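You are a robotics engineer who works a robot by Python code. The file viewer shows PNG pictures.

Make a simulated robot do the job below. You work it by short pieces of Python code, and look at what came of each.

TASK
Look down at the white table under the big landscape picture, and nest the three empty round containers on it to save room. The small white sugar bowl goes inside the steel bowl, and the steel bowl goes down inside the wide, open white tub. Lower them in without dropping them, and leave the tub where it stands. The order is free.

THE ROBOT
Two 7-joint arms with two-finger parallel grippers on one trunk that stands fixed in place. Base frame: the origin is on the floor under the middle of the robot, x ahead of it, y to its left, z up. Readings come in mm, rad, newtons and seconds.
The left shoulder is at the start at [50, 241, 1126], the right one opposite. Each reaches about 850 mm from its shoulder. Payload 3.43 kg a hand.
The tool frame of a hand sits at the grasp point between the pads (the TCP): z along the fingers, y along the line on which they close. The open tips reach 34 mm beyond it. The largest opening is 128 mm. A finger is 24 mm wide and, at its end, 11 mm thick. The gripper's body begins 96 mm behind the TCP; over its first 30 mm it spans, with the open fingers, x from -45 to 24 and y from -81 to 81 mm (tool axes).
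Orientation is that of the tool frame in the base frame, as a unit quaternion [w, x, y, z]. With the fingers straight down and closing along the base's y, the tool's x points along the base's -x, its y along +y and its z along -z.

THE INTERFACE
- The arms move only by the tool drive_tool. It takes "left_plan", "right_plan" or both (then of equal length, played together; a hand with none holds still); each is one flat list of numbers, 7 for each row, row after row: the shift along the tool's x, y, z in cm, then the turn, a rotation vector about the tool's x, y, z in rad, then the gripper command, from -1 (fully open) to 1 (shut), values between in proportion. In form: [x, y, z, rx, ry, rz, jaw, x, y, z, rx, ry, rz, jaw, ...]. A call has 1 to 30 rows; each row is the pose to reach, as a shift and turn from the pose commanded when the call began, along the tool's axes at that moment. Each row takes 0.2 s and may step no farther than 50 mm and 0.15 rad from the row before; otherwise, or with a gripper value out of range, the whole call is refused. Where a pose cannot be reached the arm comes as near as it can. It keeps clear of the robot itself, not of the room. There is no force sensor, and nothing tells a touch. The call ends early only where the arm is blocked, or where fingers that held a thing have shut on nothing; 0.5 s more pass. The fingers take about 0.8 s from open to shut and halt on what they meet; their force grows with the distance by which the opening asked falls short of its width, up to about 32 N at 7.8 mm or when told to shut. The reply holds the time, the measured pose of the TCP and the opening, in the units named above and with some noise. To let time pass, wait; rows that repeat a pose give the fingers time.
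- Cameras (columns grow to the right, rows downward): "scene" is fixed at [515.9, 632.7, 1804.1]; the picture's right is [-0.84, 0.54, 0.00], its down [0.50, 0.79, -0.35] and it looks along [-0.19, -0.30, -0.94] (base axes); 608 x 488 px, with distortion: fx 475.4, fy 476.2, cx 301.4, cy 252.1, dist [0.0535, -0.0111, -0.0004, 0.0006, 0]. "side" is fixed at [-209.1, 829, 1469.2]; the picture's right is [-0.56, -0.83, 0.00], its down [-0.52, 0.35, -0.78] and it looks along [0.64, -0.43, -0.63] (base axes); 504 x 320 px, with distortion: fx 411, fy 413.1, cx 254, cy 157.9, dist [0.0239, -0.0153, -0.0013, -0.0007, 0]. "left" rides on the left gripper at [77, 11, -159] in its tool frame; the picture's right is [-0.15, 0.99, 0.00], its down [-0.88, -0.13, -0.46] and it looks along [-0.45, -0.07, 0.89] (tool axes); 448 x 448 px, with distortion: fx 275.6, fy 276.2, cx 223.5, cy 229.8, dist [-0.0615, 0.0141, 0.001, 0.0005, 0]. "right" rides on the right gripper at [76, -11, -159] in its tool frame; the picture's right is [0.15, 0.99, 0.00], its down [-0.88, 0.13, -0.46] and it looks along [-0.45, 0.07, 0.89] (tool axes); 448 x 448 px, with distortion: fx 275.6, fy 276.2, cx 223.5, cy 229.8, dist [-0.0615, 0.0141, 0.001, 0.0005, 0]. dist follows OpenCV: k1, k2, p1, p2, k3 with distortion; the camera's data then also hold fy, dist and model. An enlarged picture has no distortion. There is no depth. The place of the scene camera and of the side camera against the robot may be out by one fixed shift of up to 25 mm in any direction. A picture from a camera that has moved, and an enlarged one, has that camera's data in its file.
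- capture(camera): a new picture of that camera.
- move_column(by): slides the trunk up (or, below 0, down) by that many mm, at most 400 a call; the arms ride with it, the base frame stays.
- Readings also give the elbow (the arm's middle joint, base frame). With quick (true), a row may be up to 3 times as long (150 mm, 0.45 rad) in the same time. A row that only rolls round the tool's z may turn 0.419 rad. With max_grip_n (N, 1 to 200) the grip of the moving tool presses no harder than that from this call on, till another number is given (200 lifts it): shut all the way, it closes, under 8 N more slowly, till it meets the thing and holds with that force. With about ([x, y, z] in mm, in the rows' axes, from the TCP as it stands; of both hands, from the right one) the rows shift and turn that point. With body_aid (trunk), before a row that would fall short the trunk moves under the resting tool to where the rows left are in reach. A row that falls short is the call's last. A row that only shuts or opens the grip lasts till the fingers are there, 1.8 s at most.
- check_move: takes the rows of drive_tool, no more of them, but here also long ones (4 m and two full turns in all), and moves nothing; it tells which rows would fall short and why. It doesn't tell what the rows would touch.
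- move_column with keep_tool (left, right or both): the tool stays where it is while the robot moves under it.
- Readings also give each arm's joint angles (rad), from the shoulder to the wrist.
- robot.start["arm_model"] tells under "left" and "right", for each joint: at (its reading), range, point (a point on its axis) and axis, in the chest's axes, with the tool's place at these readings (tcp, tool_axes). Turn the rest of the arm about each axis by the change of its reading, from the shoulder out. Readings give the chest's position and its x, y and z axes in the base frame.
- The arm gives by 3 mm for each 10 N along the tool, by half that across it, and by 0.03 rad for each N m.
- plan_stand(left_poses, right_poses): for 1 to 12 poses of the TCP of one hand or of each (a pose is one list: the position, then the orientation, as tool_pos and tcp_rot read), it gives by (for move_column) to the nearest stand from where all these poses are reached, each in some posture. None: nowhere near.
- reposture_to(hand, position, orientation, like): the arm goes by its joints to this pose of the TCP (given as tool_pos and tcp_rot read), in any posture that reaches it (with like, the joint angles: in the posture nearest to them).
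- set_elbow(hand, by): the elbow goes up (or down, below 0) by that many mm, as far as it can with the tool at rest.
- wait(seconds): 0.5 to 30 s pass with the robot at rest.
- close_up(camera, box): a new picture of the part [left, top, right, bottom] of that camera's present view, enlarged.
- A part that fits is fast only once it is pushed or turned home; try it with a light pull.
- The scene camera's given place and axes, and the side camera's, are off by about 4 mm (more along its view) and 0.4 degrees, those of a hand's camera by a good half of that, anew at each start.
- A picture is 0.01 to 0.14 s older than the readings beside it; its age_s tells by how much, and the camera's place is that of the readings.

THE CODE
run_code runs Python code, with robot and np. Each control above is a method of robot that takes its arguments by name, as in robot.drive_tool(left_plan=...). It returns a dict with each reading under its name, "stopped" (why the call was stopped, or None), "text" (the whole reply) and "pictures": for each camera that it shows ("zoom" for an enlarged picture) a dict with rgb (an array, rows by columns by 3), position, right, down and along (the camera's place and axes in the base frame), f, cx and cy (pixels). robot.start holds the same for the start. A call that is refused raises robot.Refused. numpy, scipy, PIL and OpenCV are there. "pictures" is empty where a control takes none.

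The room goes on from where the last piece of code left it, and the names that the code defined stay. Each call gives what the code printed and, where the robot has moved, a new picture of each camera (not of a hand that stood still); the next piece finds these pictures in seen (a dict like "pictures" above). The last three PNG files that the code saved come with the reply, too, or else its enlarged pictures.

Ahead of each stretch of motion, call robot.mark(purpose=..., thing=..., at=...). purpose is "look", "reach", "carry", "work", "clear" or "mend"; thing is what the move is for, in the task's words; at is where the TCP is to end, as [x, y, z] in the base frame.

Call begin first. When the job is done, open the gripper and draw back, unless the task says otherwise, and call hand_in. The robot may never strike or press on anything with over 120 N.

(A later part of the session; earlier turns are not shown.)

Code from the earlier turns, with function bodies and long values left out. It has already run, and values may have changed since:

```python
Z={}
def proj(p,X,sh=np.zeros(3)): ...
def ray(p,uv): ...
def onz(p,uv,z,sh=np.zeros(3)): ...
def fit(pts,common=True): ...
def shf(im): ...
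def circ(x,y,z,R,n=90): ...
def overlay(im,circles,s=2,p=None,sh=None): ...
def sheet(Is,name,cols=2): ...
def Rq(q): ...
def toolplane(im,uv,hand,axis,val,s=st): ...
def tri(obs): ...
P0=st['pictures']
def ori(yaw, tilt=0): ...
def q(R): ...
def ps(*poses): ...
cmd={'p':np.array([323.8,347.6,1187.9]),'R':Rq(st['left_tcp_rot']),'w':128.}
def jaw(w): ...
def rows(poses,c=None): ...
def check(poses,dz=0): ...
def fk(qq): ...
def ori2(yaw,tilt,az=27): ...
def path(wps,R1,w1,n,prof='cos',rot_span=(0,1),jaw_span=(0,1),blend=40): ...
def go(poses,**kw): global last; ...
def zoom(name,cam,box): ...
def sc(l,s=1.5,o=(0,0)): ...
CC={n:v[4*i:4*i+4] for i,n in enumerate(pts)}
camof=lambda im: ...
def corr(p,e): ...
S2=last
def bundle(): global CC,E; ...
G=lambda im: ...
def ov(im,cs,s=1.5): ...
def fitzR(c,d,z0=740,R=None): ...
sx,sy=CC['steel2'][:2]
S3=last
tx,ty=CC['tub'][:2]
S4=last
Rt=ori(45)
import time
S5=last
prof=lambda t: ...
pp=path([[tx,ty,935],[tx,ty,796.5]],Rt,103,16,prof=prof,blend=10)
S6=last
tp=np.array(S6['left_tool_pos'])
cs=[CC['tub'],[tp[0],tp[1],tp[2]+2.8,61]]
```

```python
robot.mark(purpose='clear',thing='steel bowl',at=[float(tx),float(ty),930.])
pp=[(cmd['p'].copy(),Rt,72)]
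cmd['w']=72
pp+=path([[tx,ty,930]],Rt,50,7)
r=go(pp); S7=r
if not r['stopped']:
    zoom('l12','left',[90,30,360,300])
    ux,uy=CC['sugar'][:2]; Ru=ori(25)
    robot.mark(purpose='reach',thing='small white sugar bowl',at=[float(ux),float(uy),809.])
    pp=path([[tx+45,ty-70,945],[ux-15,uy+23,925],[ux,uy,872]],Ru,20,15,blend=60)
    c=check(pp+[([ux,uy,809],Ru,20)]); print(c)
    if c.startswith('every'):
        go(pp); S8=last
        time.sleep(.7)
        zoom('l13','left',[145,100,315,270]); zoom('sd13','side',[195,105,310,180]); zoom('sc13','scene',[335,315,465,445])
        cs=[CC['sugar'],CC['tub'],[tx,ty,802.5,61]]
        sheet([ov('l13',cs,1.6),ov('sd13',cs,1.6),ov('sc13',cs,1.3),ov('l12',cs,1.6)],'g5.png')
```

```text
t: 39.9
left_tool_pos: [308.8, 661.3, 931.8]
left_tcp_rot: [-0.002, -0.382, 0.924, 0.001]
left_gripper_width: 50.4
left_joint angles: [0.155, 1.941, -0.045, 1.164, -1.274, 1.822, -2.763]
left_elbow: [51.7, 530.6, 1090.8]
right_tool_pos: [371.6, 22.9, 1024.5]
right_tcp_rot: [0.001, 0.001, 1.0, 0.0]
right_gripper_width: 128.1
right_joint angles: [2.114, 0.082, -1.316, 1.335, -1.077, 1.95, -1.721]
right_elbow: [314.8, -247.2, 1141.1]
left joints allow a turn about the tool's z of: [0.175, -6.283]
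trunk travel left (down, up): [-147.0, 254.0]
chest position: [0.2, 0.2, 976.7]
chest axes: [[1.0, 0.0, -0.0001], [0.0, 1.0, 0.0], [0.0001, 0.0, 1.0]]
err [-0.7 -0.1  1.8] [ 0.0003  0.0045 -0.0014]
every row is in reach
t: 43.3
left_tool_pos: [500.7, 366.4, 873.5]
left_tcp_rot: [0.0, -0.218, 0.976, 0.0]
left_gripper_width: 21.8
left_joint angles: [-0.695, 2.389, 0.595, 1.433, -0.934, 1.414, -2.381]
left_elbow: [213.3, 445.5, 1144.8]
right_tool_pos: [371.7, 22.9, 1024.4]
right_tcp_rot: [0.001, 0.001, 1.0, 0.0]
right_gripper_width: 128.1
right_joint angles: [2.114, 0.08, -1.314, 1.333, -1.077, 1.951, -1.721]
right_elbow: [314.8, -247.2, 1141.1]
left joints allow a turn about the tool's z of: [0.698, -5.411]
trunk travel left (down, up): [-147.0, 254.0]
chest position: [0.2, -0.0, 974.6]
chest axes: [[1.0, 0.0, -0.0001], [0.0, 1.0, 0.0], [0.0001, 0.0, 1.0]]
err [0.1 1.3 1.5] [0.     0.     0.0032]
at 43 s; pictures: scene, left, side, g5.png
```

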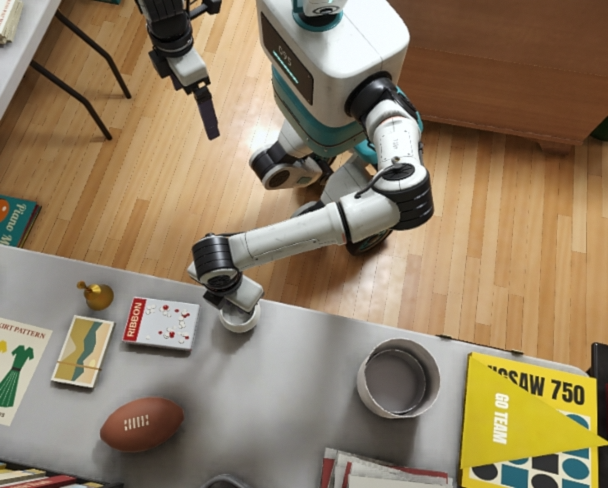

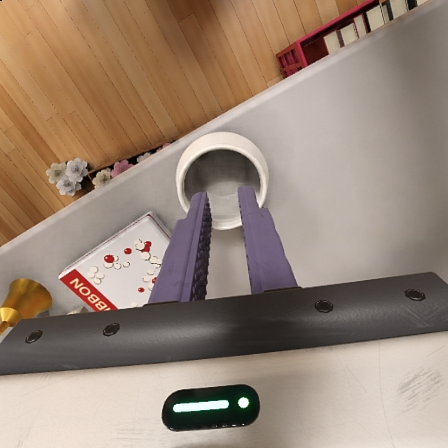

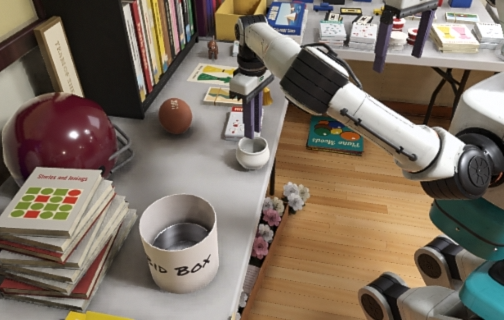

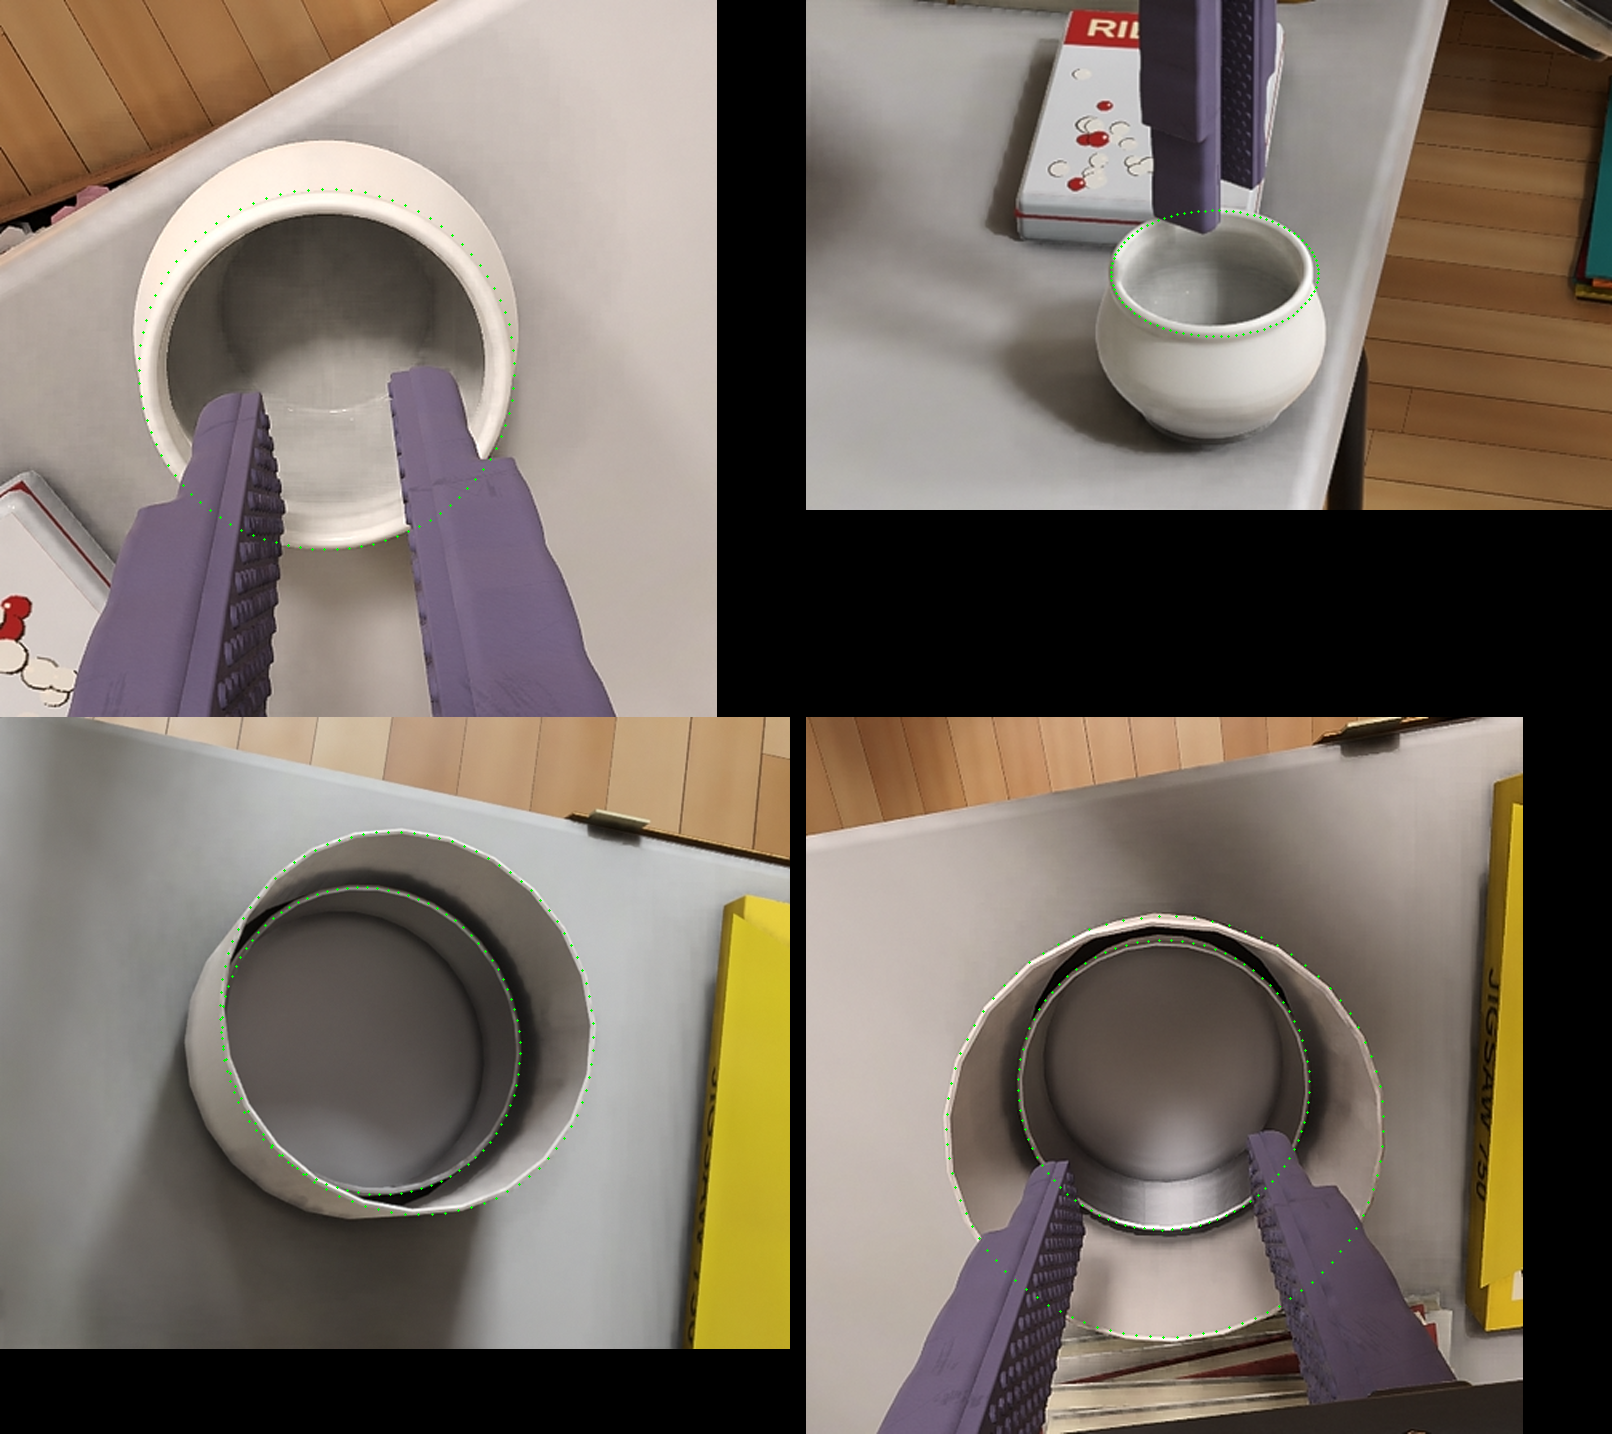

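```python
cmd['p']=cmd['p']+[0,1.2,1.5]
pp=path([[ux,uy,858],[ux,uy,808]],Ru,22,7,blend=8)
pp+=[(pp[-1][0],Ru,w) for w in [36,52]]
r=go(pp); S9=r
if not r['stopped'] and 28<r['left_gripper_width']<45:
    zoom('l14','left',[130,110,330,310])
    robot.mark(purpose='carry',thing='small white sugar bowl',at=[float(tx),float(ty),817.])
    S10=go(path([[ux,uy,833]],Ru,52,4))
    time.sleep(.7)
    zoom('l15','left',[130,110,330,310]); zoom('sd15','side',[195,105,310,180]); zoom('sc15','scene',[335,315,465,445])
    c2=CC['sugar']+[0,0,25,0]
    sheet([ov('l14',[CC['sugar']],1.4),ov('l15',[c2],1.4),ov('sd15',[c2],1.4),ov('sc15',cs,1.1)],'g6.png')
```

```text
t: 50.3
left_tool_pos: [500.6, 365.8, 807.1]
left_tcp_rot: [0.0, -0.218, 0.976, 0.001]
left_gripper_width: 43.6
left_joint angles: [-0.791, 2.368, 0.557, 1.504, -0.986, 1.258, -2.346]
left_elbow: [224.6, 450.4, 1126.1]
right_tool_pos: [371.6, 22.8, 1024.5]
right_tcp_rot: [0.001, 0.001, 1.0, 0.0]
right_gripper_width: 128.1
right_joint angles: [2.114, 0.08, -1.314, 1.333, -1.077, 1.951, -1.721]
right_elbow: [314.8, -247.2, 1141.1]
left joints allow a turn about the tool's z of: [0.698, -5.411]
trunk travel left (down, up): [-147.0, 254.0]
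chest position: [0.1, -0.0, 974.6]
chest axes: [[1.0, 0.0, 0.0], [0.0, 1.0, 0.0], [0.0, 0.0, 1.0]]
err [-0.   0.7 -0.9] [0.002  0.0004 0.0032]
t: 51.7
left_tool_pos: [501.3, 366.4, 830.6]
left_tcp_rot: [-0.001, -0.218, 0.976, 0.0]
left_gripper_width: 43.6
left_joint angles: [-0.752, 2.374, 0.567, 1.478, -0.963, 1.316, -2.363]
left_elbow: [219.4, 446.4, 1133.0]
right_tool_pos: [371.7, 22.9, 1024.5]
right_tcp_rot: [0.001, 0.001, 1.0, 0.0]
right_gripper_width: 128.1
right_joint angles: [2.114, 0.08, -1.314, 1.332, -1.077, 1.951, -1.721]
right_elbow: [314.8, -247.2, 1141.1]
left joints allow a turn about the tool's z of: [0.698, -5.411]
trunk travel left (down, up): [-147.0, 254.0]
chest position: [0.2, 0.1, 974.6]
chest axes: [[1.0, 0.0, -0.0002], [0.0, 1.0, -0.0001], [0.0002, 0.0001, 1.0]]
err [ 0.7  1.3 -2.4] [-0.0004  0.002   0.0032]
at 53 s; pictures: scene, left, side, g6.png
```

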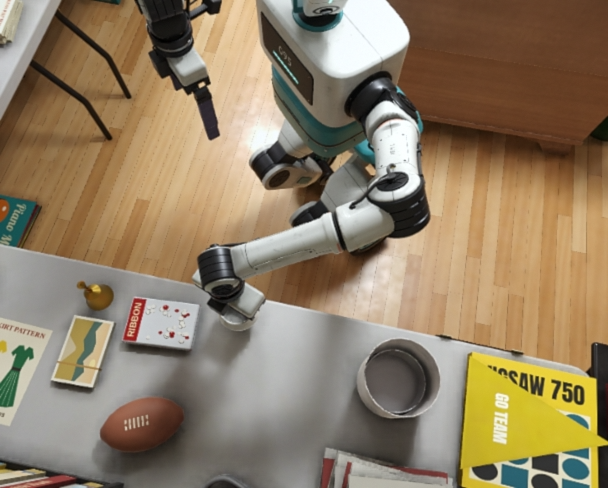

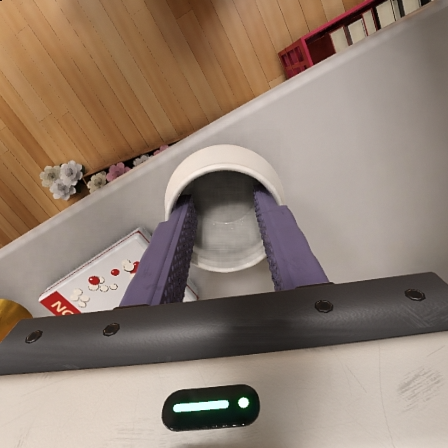

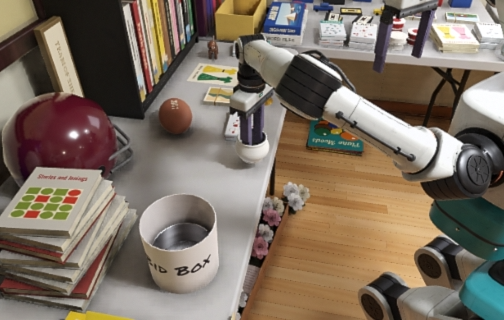

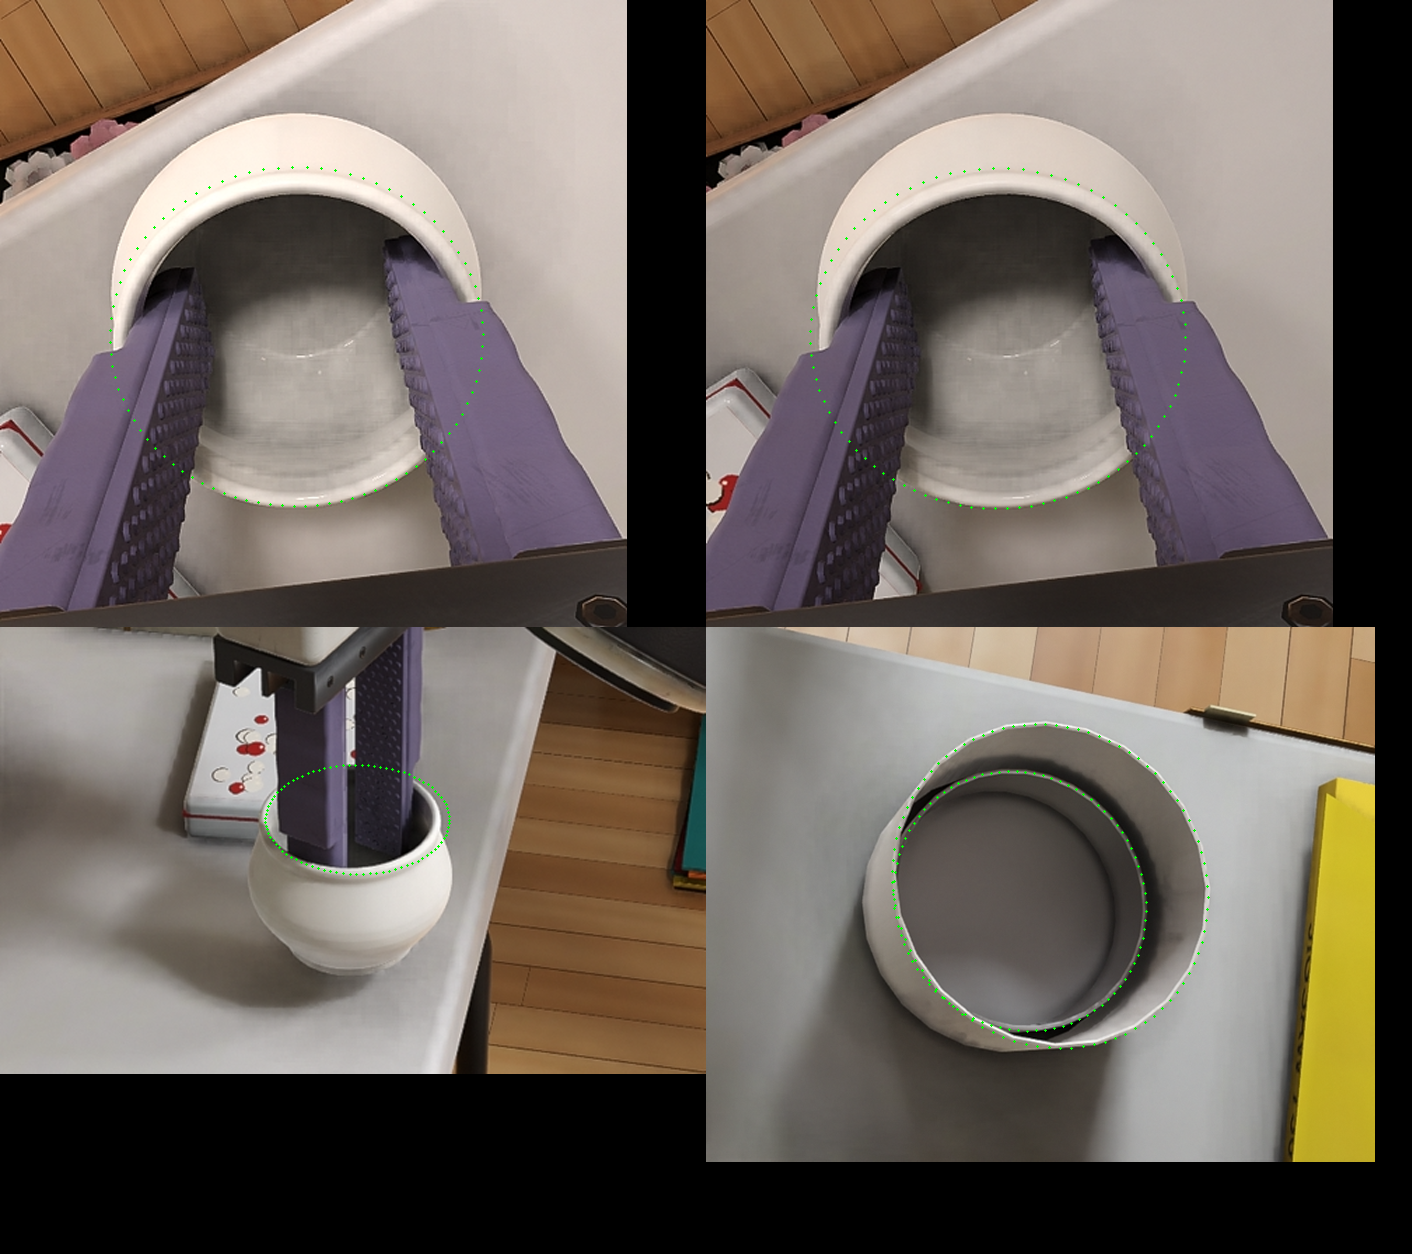

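```python
cmd['p']=cmd['p']+[.5,1.0,-1.5]
pp=path([[cmd['p'][0],cmd['p'][1],975],[tx,ty,966]],Rt,52,19,blend=100)
c=check(pp+[([tx,ty,815],Rt,52)]); print(c)
if c.startswith('every'):
    S11=go(pp); time.sleep(.7)
    zoom('l16','left',[95,60,365,330]); zoom('sd16','side',[85,130,275,300]); zoom('sc16','scene',[335,315,465,445])
    tp=np.array(S11['left_tool_pos'])
    cs=[CC['tub'],[tx,ty,802.5,61],[tp[0],tp[1],tp[2]-1.7,39.2]]
    sheet([ov('l16',cs,1.5),ov('sd16',cs,1.5),ov('sc16',cs,1.2)],'g7.png')
```

```text
every row is in reach
t: 59.0
left_tool_pos: [308.3, 661.6, 968.8]
left_tcp_rot: [-0.002, -0.382, 0.924, 0.0]
left_gripper_width: 44.4
left_joint angles: [0.065, 1.984, 0.087, 1.077, -1.265, 1.899, -2.796]
left_elbow: [61.0, 522.6, 1103.7]
right_tool_pos: [371.6, 23.0, 1024.5]
right_tcp_rot: [0.001, 0.001, 1.0, 0.0]
right_gripper_width: 128.1
right_joint angles: [2.112, 0.082, -1.314, 1.335, -1.077, 1.95, -1.721]
right_elbow: [314.8, -247.2, 1141.1]
left joints allow a turn about the tool's z of: [0.175, -6.109]
trunk travel left (down, up): [-147.0, 254.0]
chest position: [-0.6, 0.5, 978.0]
chest axes: [[1.0, 0.0, 0.0], [0.0, 1.0, -0.0003], [0.0, 0.0003, 1.0]]
err [-1.2  0.2  2.8] [-0.0015  0.0037 -0.0014]
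at 60 s; pictures: scene, left, side, g7.png
```

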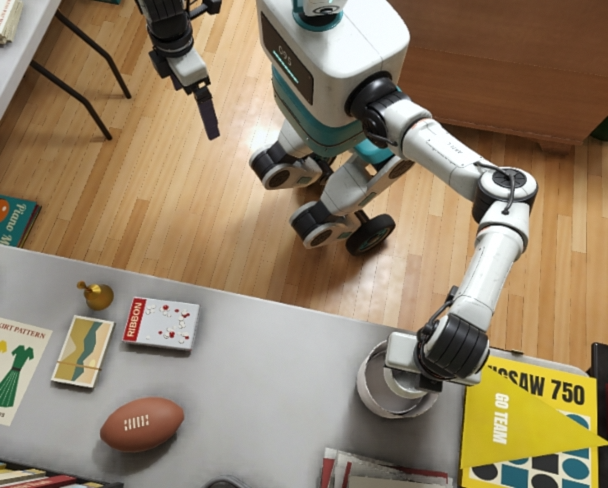

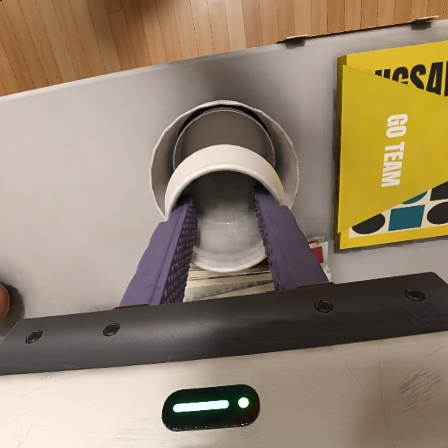

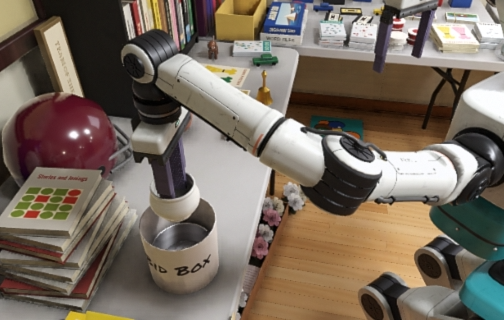

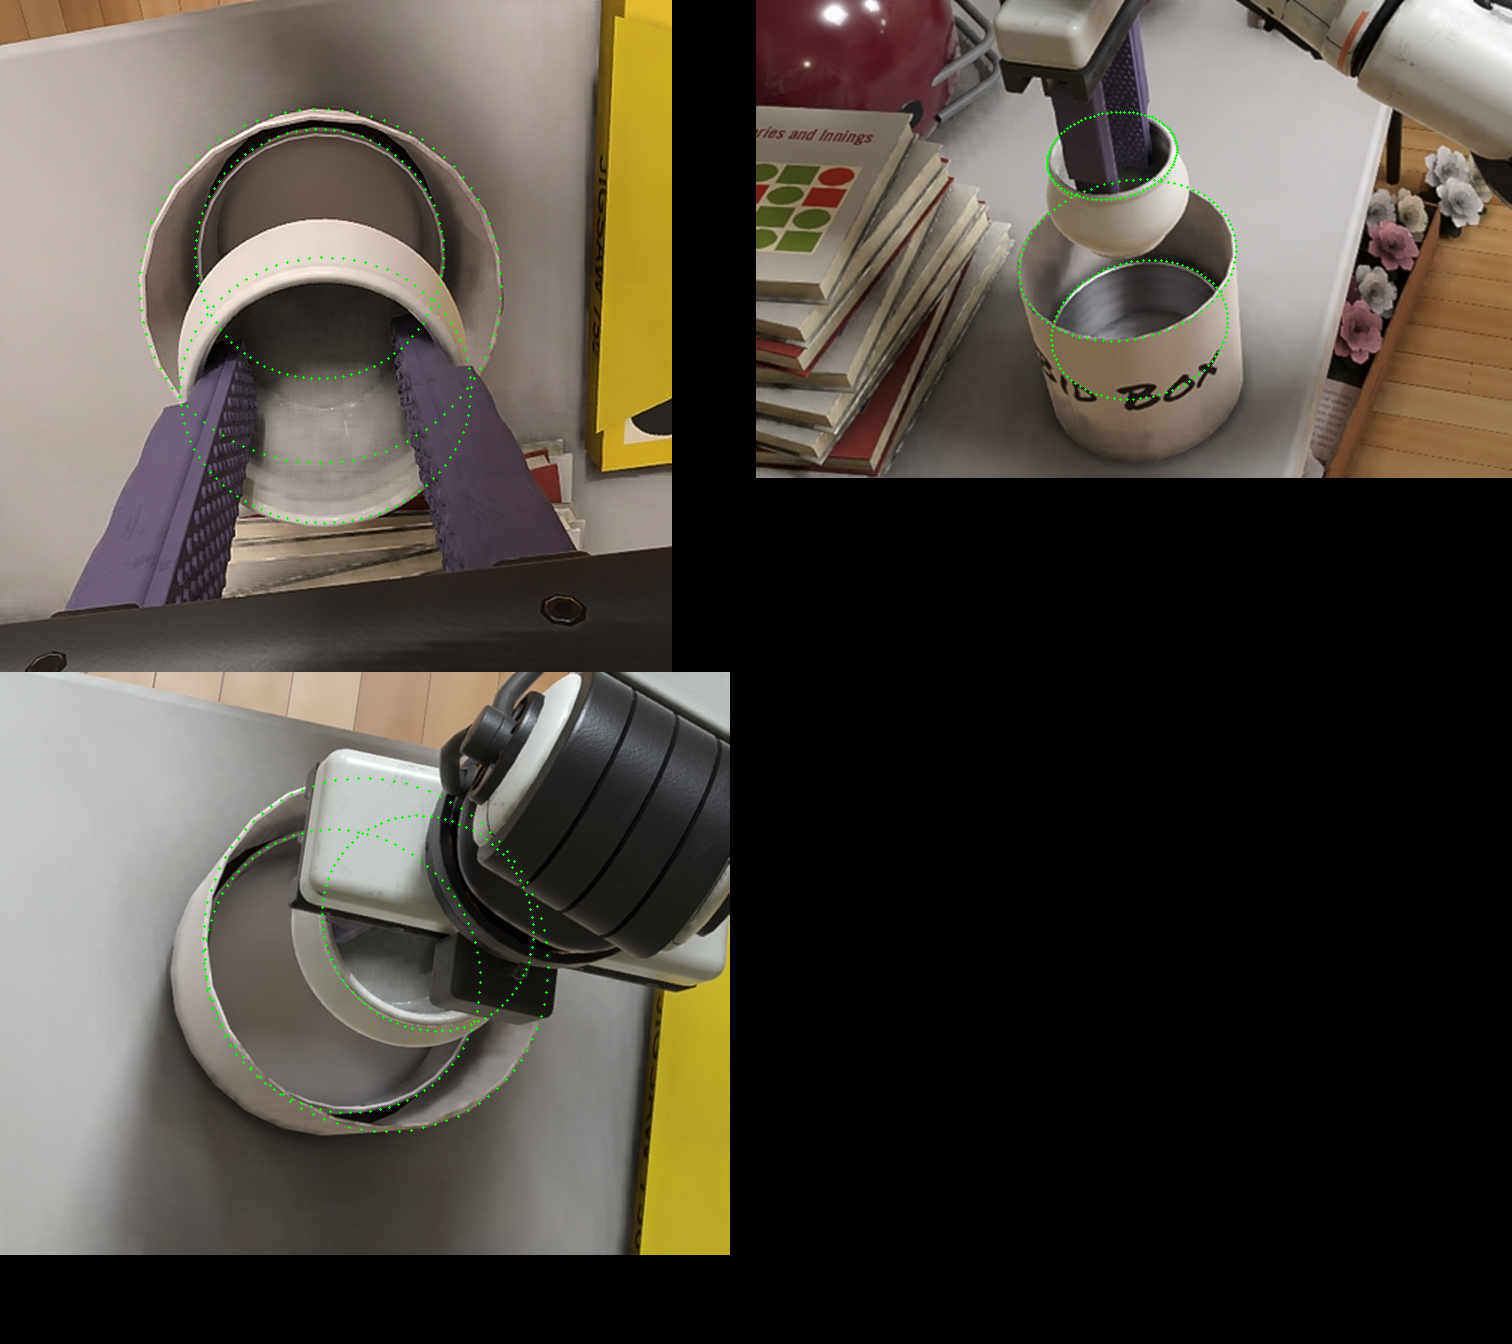

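```python
cmd['p']=np.array([308.5,661.6,968.5])
S12=go(path([[tx,ty,950],[tx,ty,813.5]],Rt,52,16,prof=prof,blend=10)); time.sleep(.7)
zoom('l17','left',[40,0,420,380]); zoom('sd17','side',[85,130,275,300]); zoom('sc17','scene',[335,315,465,445])
tp=np.array(S12['left_tool_pos'])
cs=[CC['tub'],[tx,ty,802.5,61],[tp[0],tp[1],tp[2]-1.7,39.2]]
sheet([ov('l17',cs,1.5),ov('sd17',cs,1.5),ov('sc17',cs,1.2)],'g8.png')
print(Z['l17']['position']-Rq(S12['left_tcp_rot']).apply([76.7,11.5,-159.3]),Z['l16']['position']-Rq(S11['left_tcp_rot']).apply([76.7,11.5,-159.3]))
```

```text
t: 65.6
left_tool_pos: [309.0, 659.9, 813.6]
left_tcp_rot: [-0.001, -0.382, 0.924, 0.002]
left_gripper_width: 44.4
left_joint angles: [0.504, 1.817, -0.548, 1.361, -1.358, 1.588, -2.688]
left_elbow: [31.3, 545.5, 1039.8]
right_tool_pos: [371.4, 22.6, 1024.4]
right_tcp_rot: [0.001, 0.001, 1.0, 0.0]
right_gripper_width: 128.1
right_joint angles: [2.112, 0.082, -1.314, 1.335, -1.079, 1.95, -1.719]
right_elbow: [314.8, -247.2, 1141.1]
left joints allow a turn about the tool's z of: [0.175, -6.283]
trunk travel left (down, up): [-147.0, 254.0]
chest position: [-0.8, 0.1, 978.1]
chest axes: [[1.0, 0.0, 0.0003], [0.0, 1.0, 0.0003], [-0.0003, -0.0003, 1.0]]
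err [-0.5 -1.5  0.1] [ 0.0029  0.0034 -0.0014]
[311.59115759 660.8861155  816.32573709] [309.43973736 661.67508623 969.00013044]
at 67 s; pictures: scene, left, side, g8.png
```

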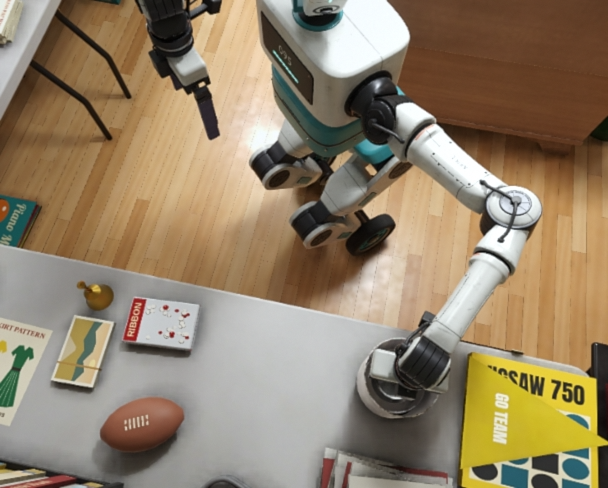

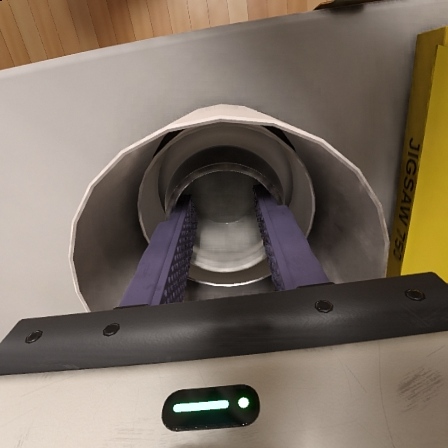

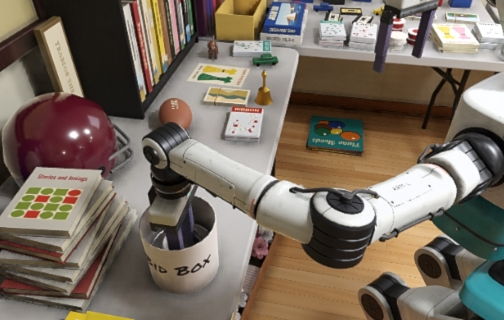

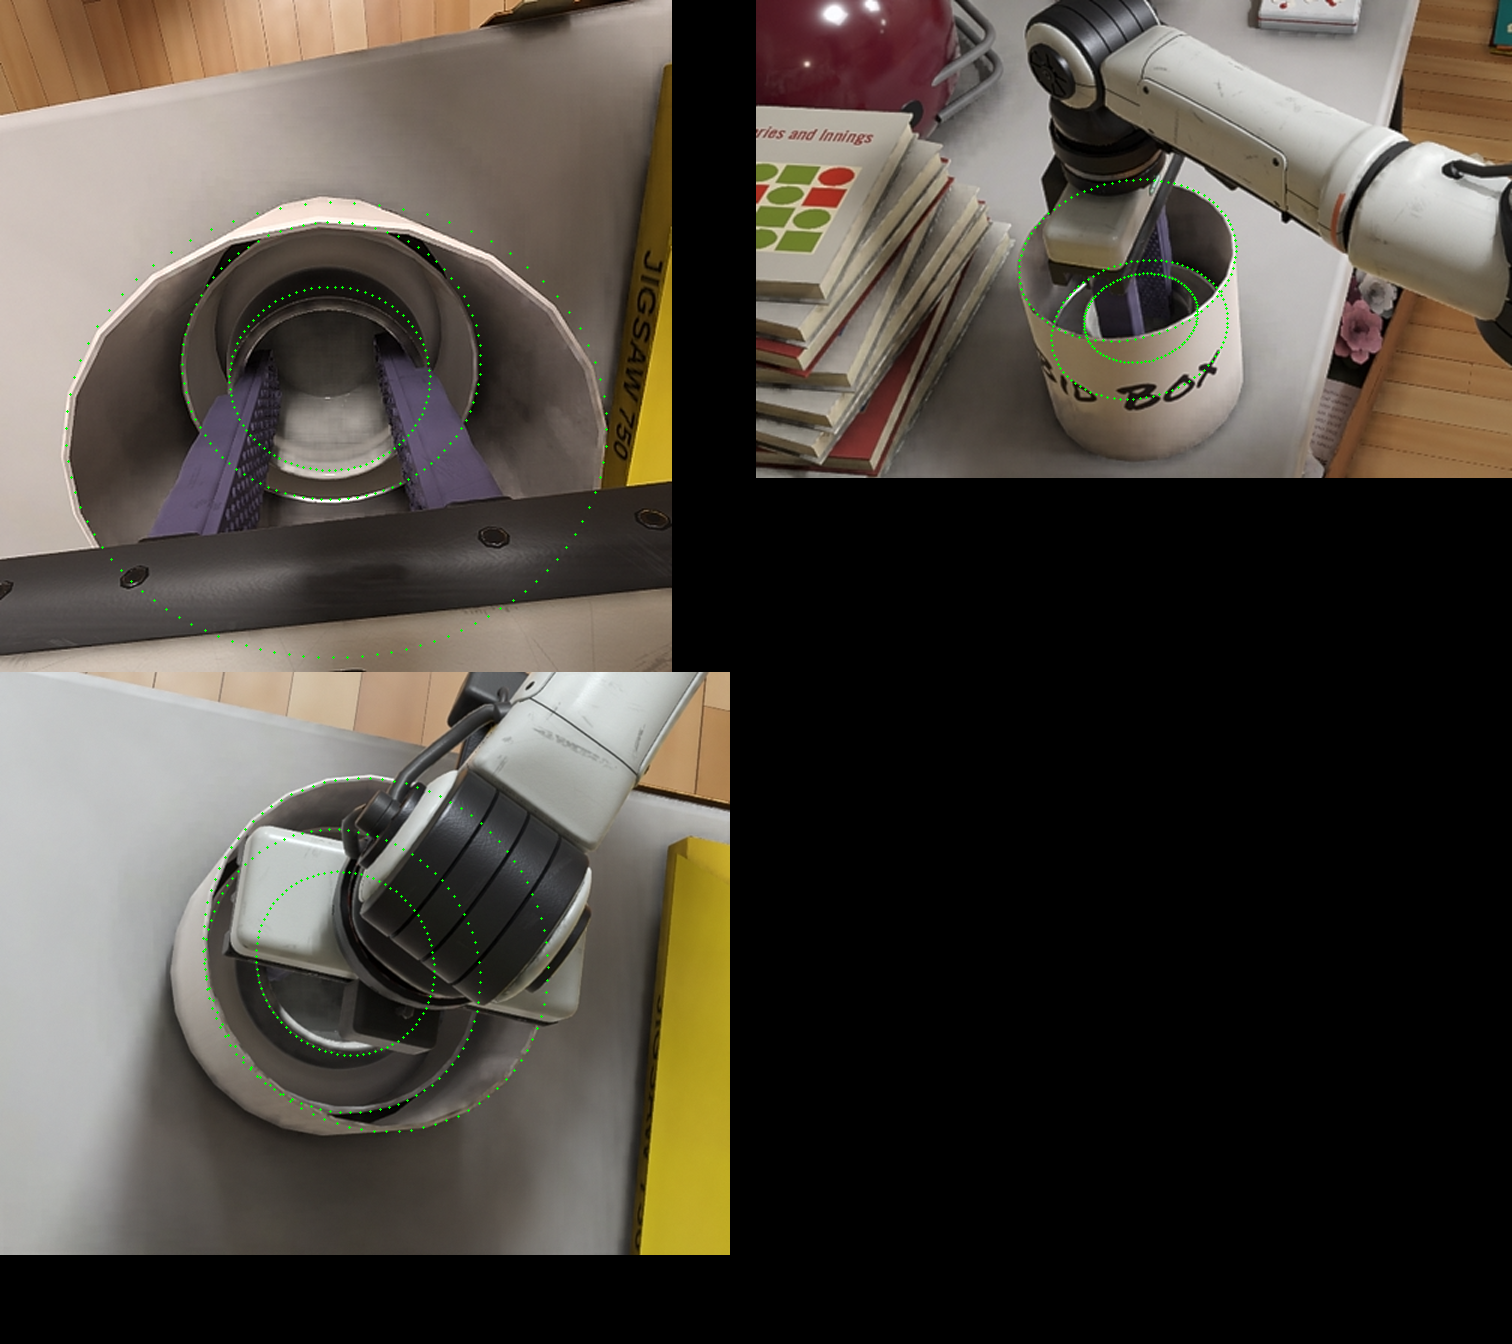

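```python
r=go([(cmd['p']+[0,0,-2],Rt,52)])
robot.mark(purpose='clear',thing='small white sugar bowl',at=[300.,500.,1010.])
pp=[(cmd['p'].copy(),Rt,22)]
w0=cmd['w']; cmd['w']=22
pp+=path([[tx,ty,1000],[300,500,1010]],ori(35),128,16,blend=70,jaw_span=(.45,.97),rot_span=(.45,1))
cmd['w']=w0
for p,R,w in pp: print(p.round(0),round(w),end='; ')
c=check(pp); print(c)
if c.startswith('every') and not r['stopped']:
    go(pp); time.sleep(1)
    zoom('sd18','side',[95,185,270,300]); zoom('sc18','scene',[335,315,465,445])
    cs=[CC['tub'],[tx,ty,802.5,61],[tx,ty,812.5,39.2]]
    fin=robot.capture(camera='scene')['pictures']['scene']['rgb']
    sheet([ov('sd18',cs,1.2),ov('sc18',cs,1.2),P0['scene']['rgb'],fin],'g9.png')
```

```text
t: 69.3
left_tool_pos: [309.1, 659.6, 813.5]
left_tcp_rot: [0.0, -0.383, 0.924, 0.003]
left_gripper_width: 44.4
left_joint angles: [0.508, 1.82, -0.557, 1.367, -1.354, 1.581, -2.688]
left_elbow: [33.1, 545.0, 1043.3]
right_tool_pos: [371.2, 22.0, 1023.4]
right_tcp_rot: [0.001, 0.001, 1.0, 0.001]
right_gripper_width: 128.1
right_joint angles: [2.114, 0.082, -1.314, 1.335, -1.077, 1.95, -1.721]
right_elbow: [314.8, -247.2, 1141.1]
left joints allow a turn about the tool's z of: [0.175, -6.283]
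trunk travel left (down, up): [-147.0, 254.0]
chest position: [0.5, -1.0, 976.1]
chest axes: [[1.0, 0.0, 0.0003], [0.0, 1.0, 0.0006], [-0.0003, -0.0006, 1.0]]
err [-0.4 -1.8  2. ] [0.0055 0.0023 0.0005]
[310. 661. 812.] 22; [310. 661. 815.] 22; [310. 661. 824.] 22; [310. 661. 839.] 22; [310. 661. 859.] 22; [310. 661. 884.] 22; [310. 661. 912.] 22; [309. 661. 943.] 22; [309. 652. 973.] 32; [308. 629. 995.] 52; [ 306.  600. 1003.] 71; [ 304.  572. 1006.] 89; [ 303.  548. 1007.] 104; [ 302.  527. 1008.] 117; [ 301.  512. 1009.] 126; [ 300.  503. 1010.] 128; [ 300.  500. 1010.] 128; every row is in reach
t: 73.8
left_tool_pos: [301.4, 496.5, 1007.0]
left_tcp_rot: [-0.001, -0.303, 0.953, 0.0]
left_gripper_width: 126.2
left_joint angles: [0.304, 2.218, -0.03, 1.627, -0.918, 1.819, -2.499]
left_elbow: [15.0, 488.8, 1157.1]
right_tool_pos: [371.4, 22.5, 1023.3]
right_tcp_rot: [0.001, 0.001, 1.0, 0.0]
right_gripper_width: 128.1
right_joint angles: [2.115, 0.08, -1.314, 1.332, -1.077, 1.953, -1.721]
right_elbow: [312.2, -249.2, 1138.7]
left joints allow a turn about the tool's z of: [0.524, -5.76]
trunk travel left (down, up): [-147.0, 254.0]
chest position: [-0.1, 1.4, 974.5]
chest axes: [[1.0, 0.0, 0.0], [0.0, 1.0, 0.0], [0.0, 0.0, 1.0]]
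err [ 1.4 -3.5 -3. ] [-0.0006  0.0019  0.0048]
at 74 s; pictures: scene, left, side, g9.png
```

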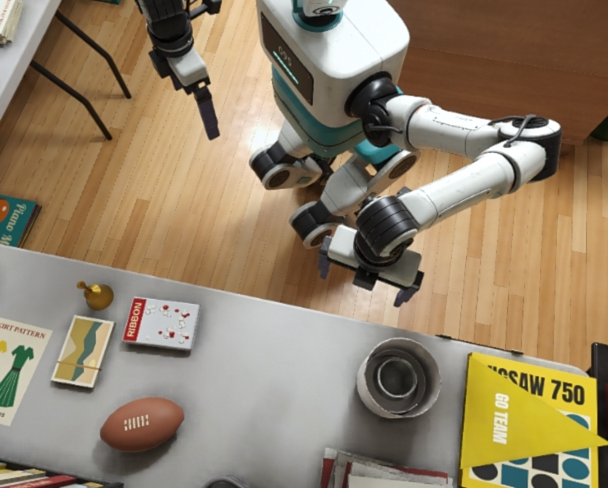

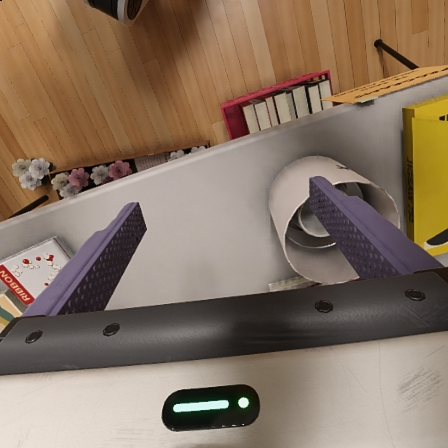

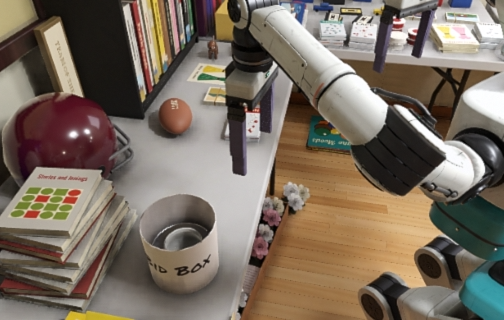

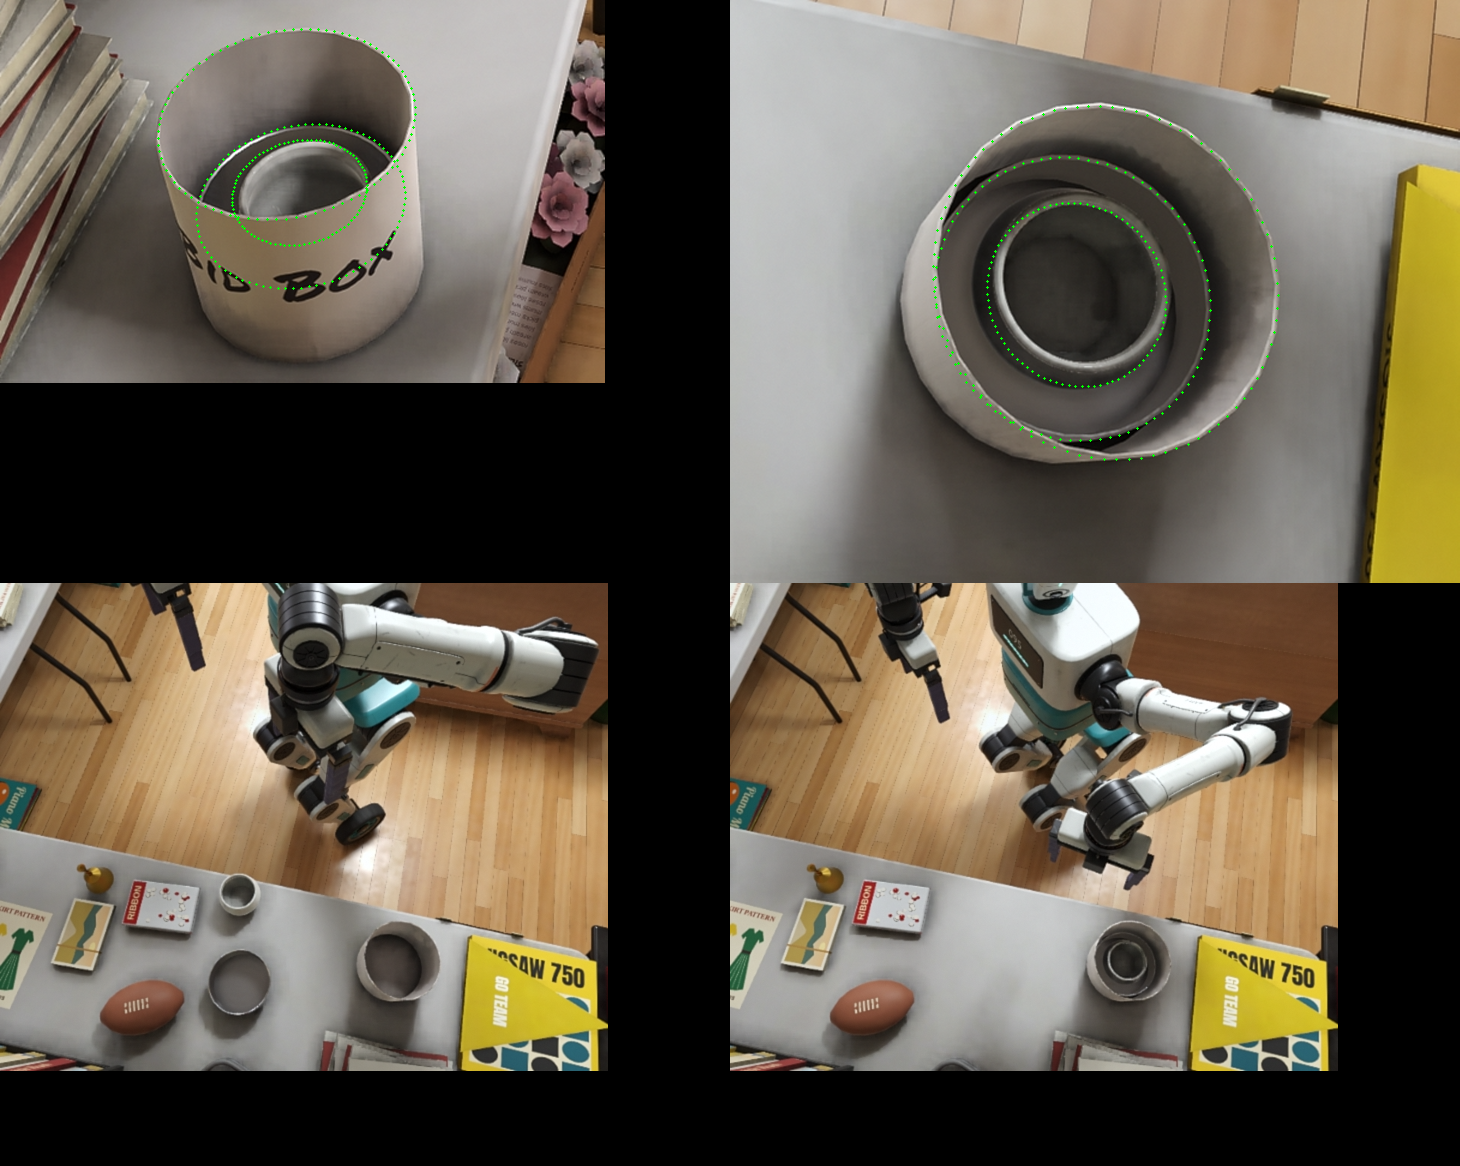

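Request:
hand_in()

```text
Handed in.
```

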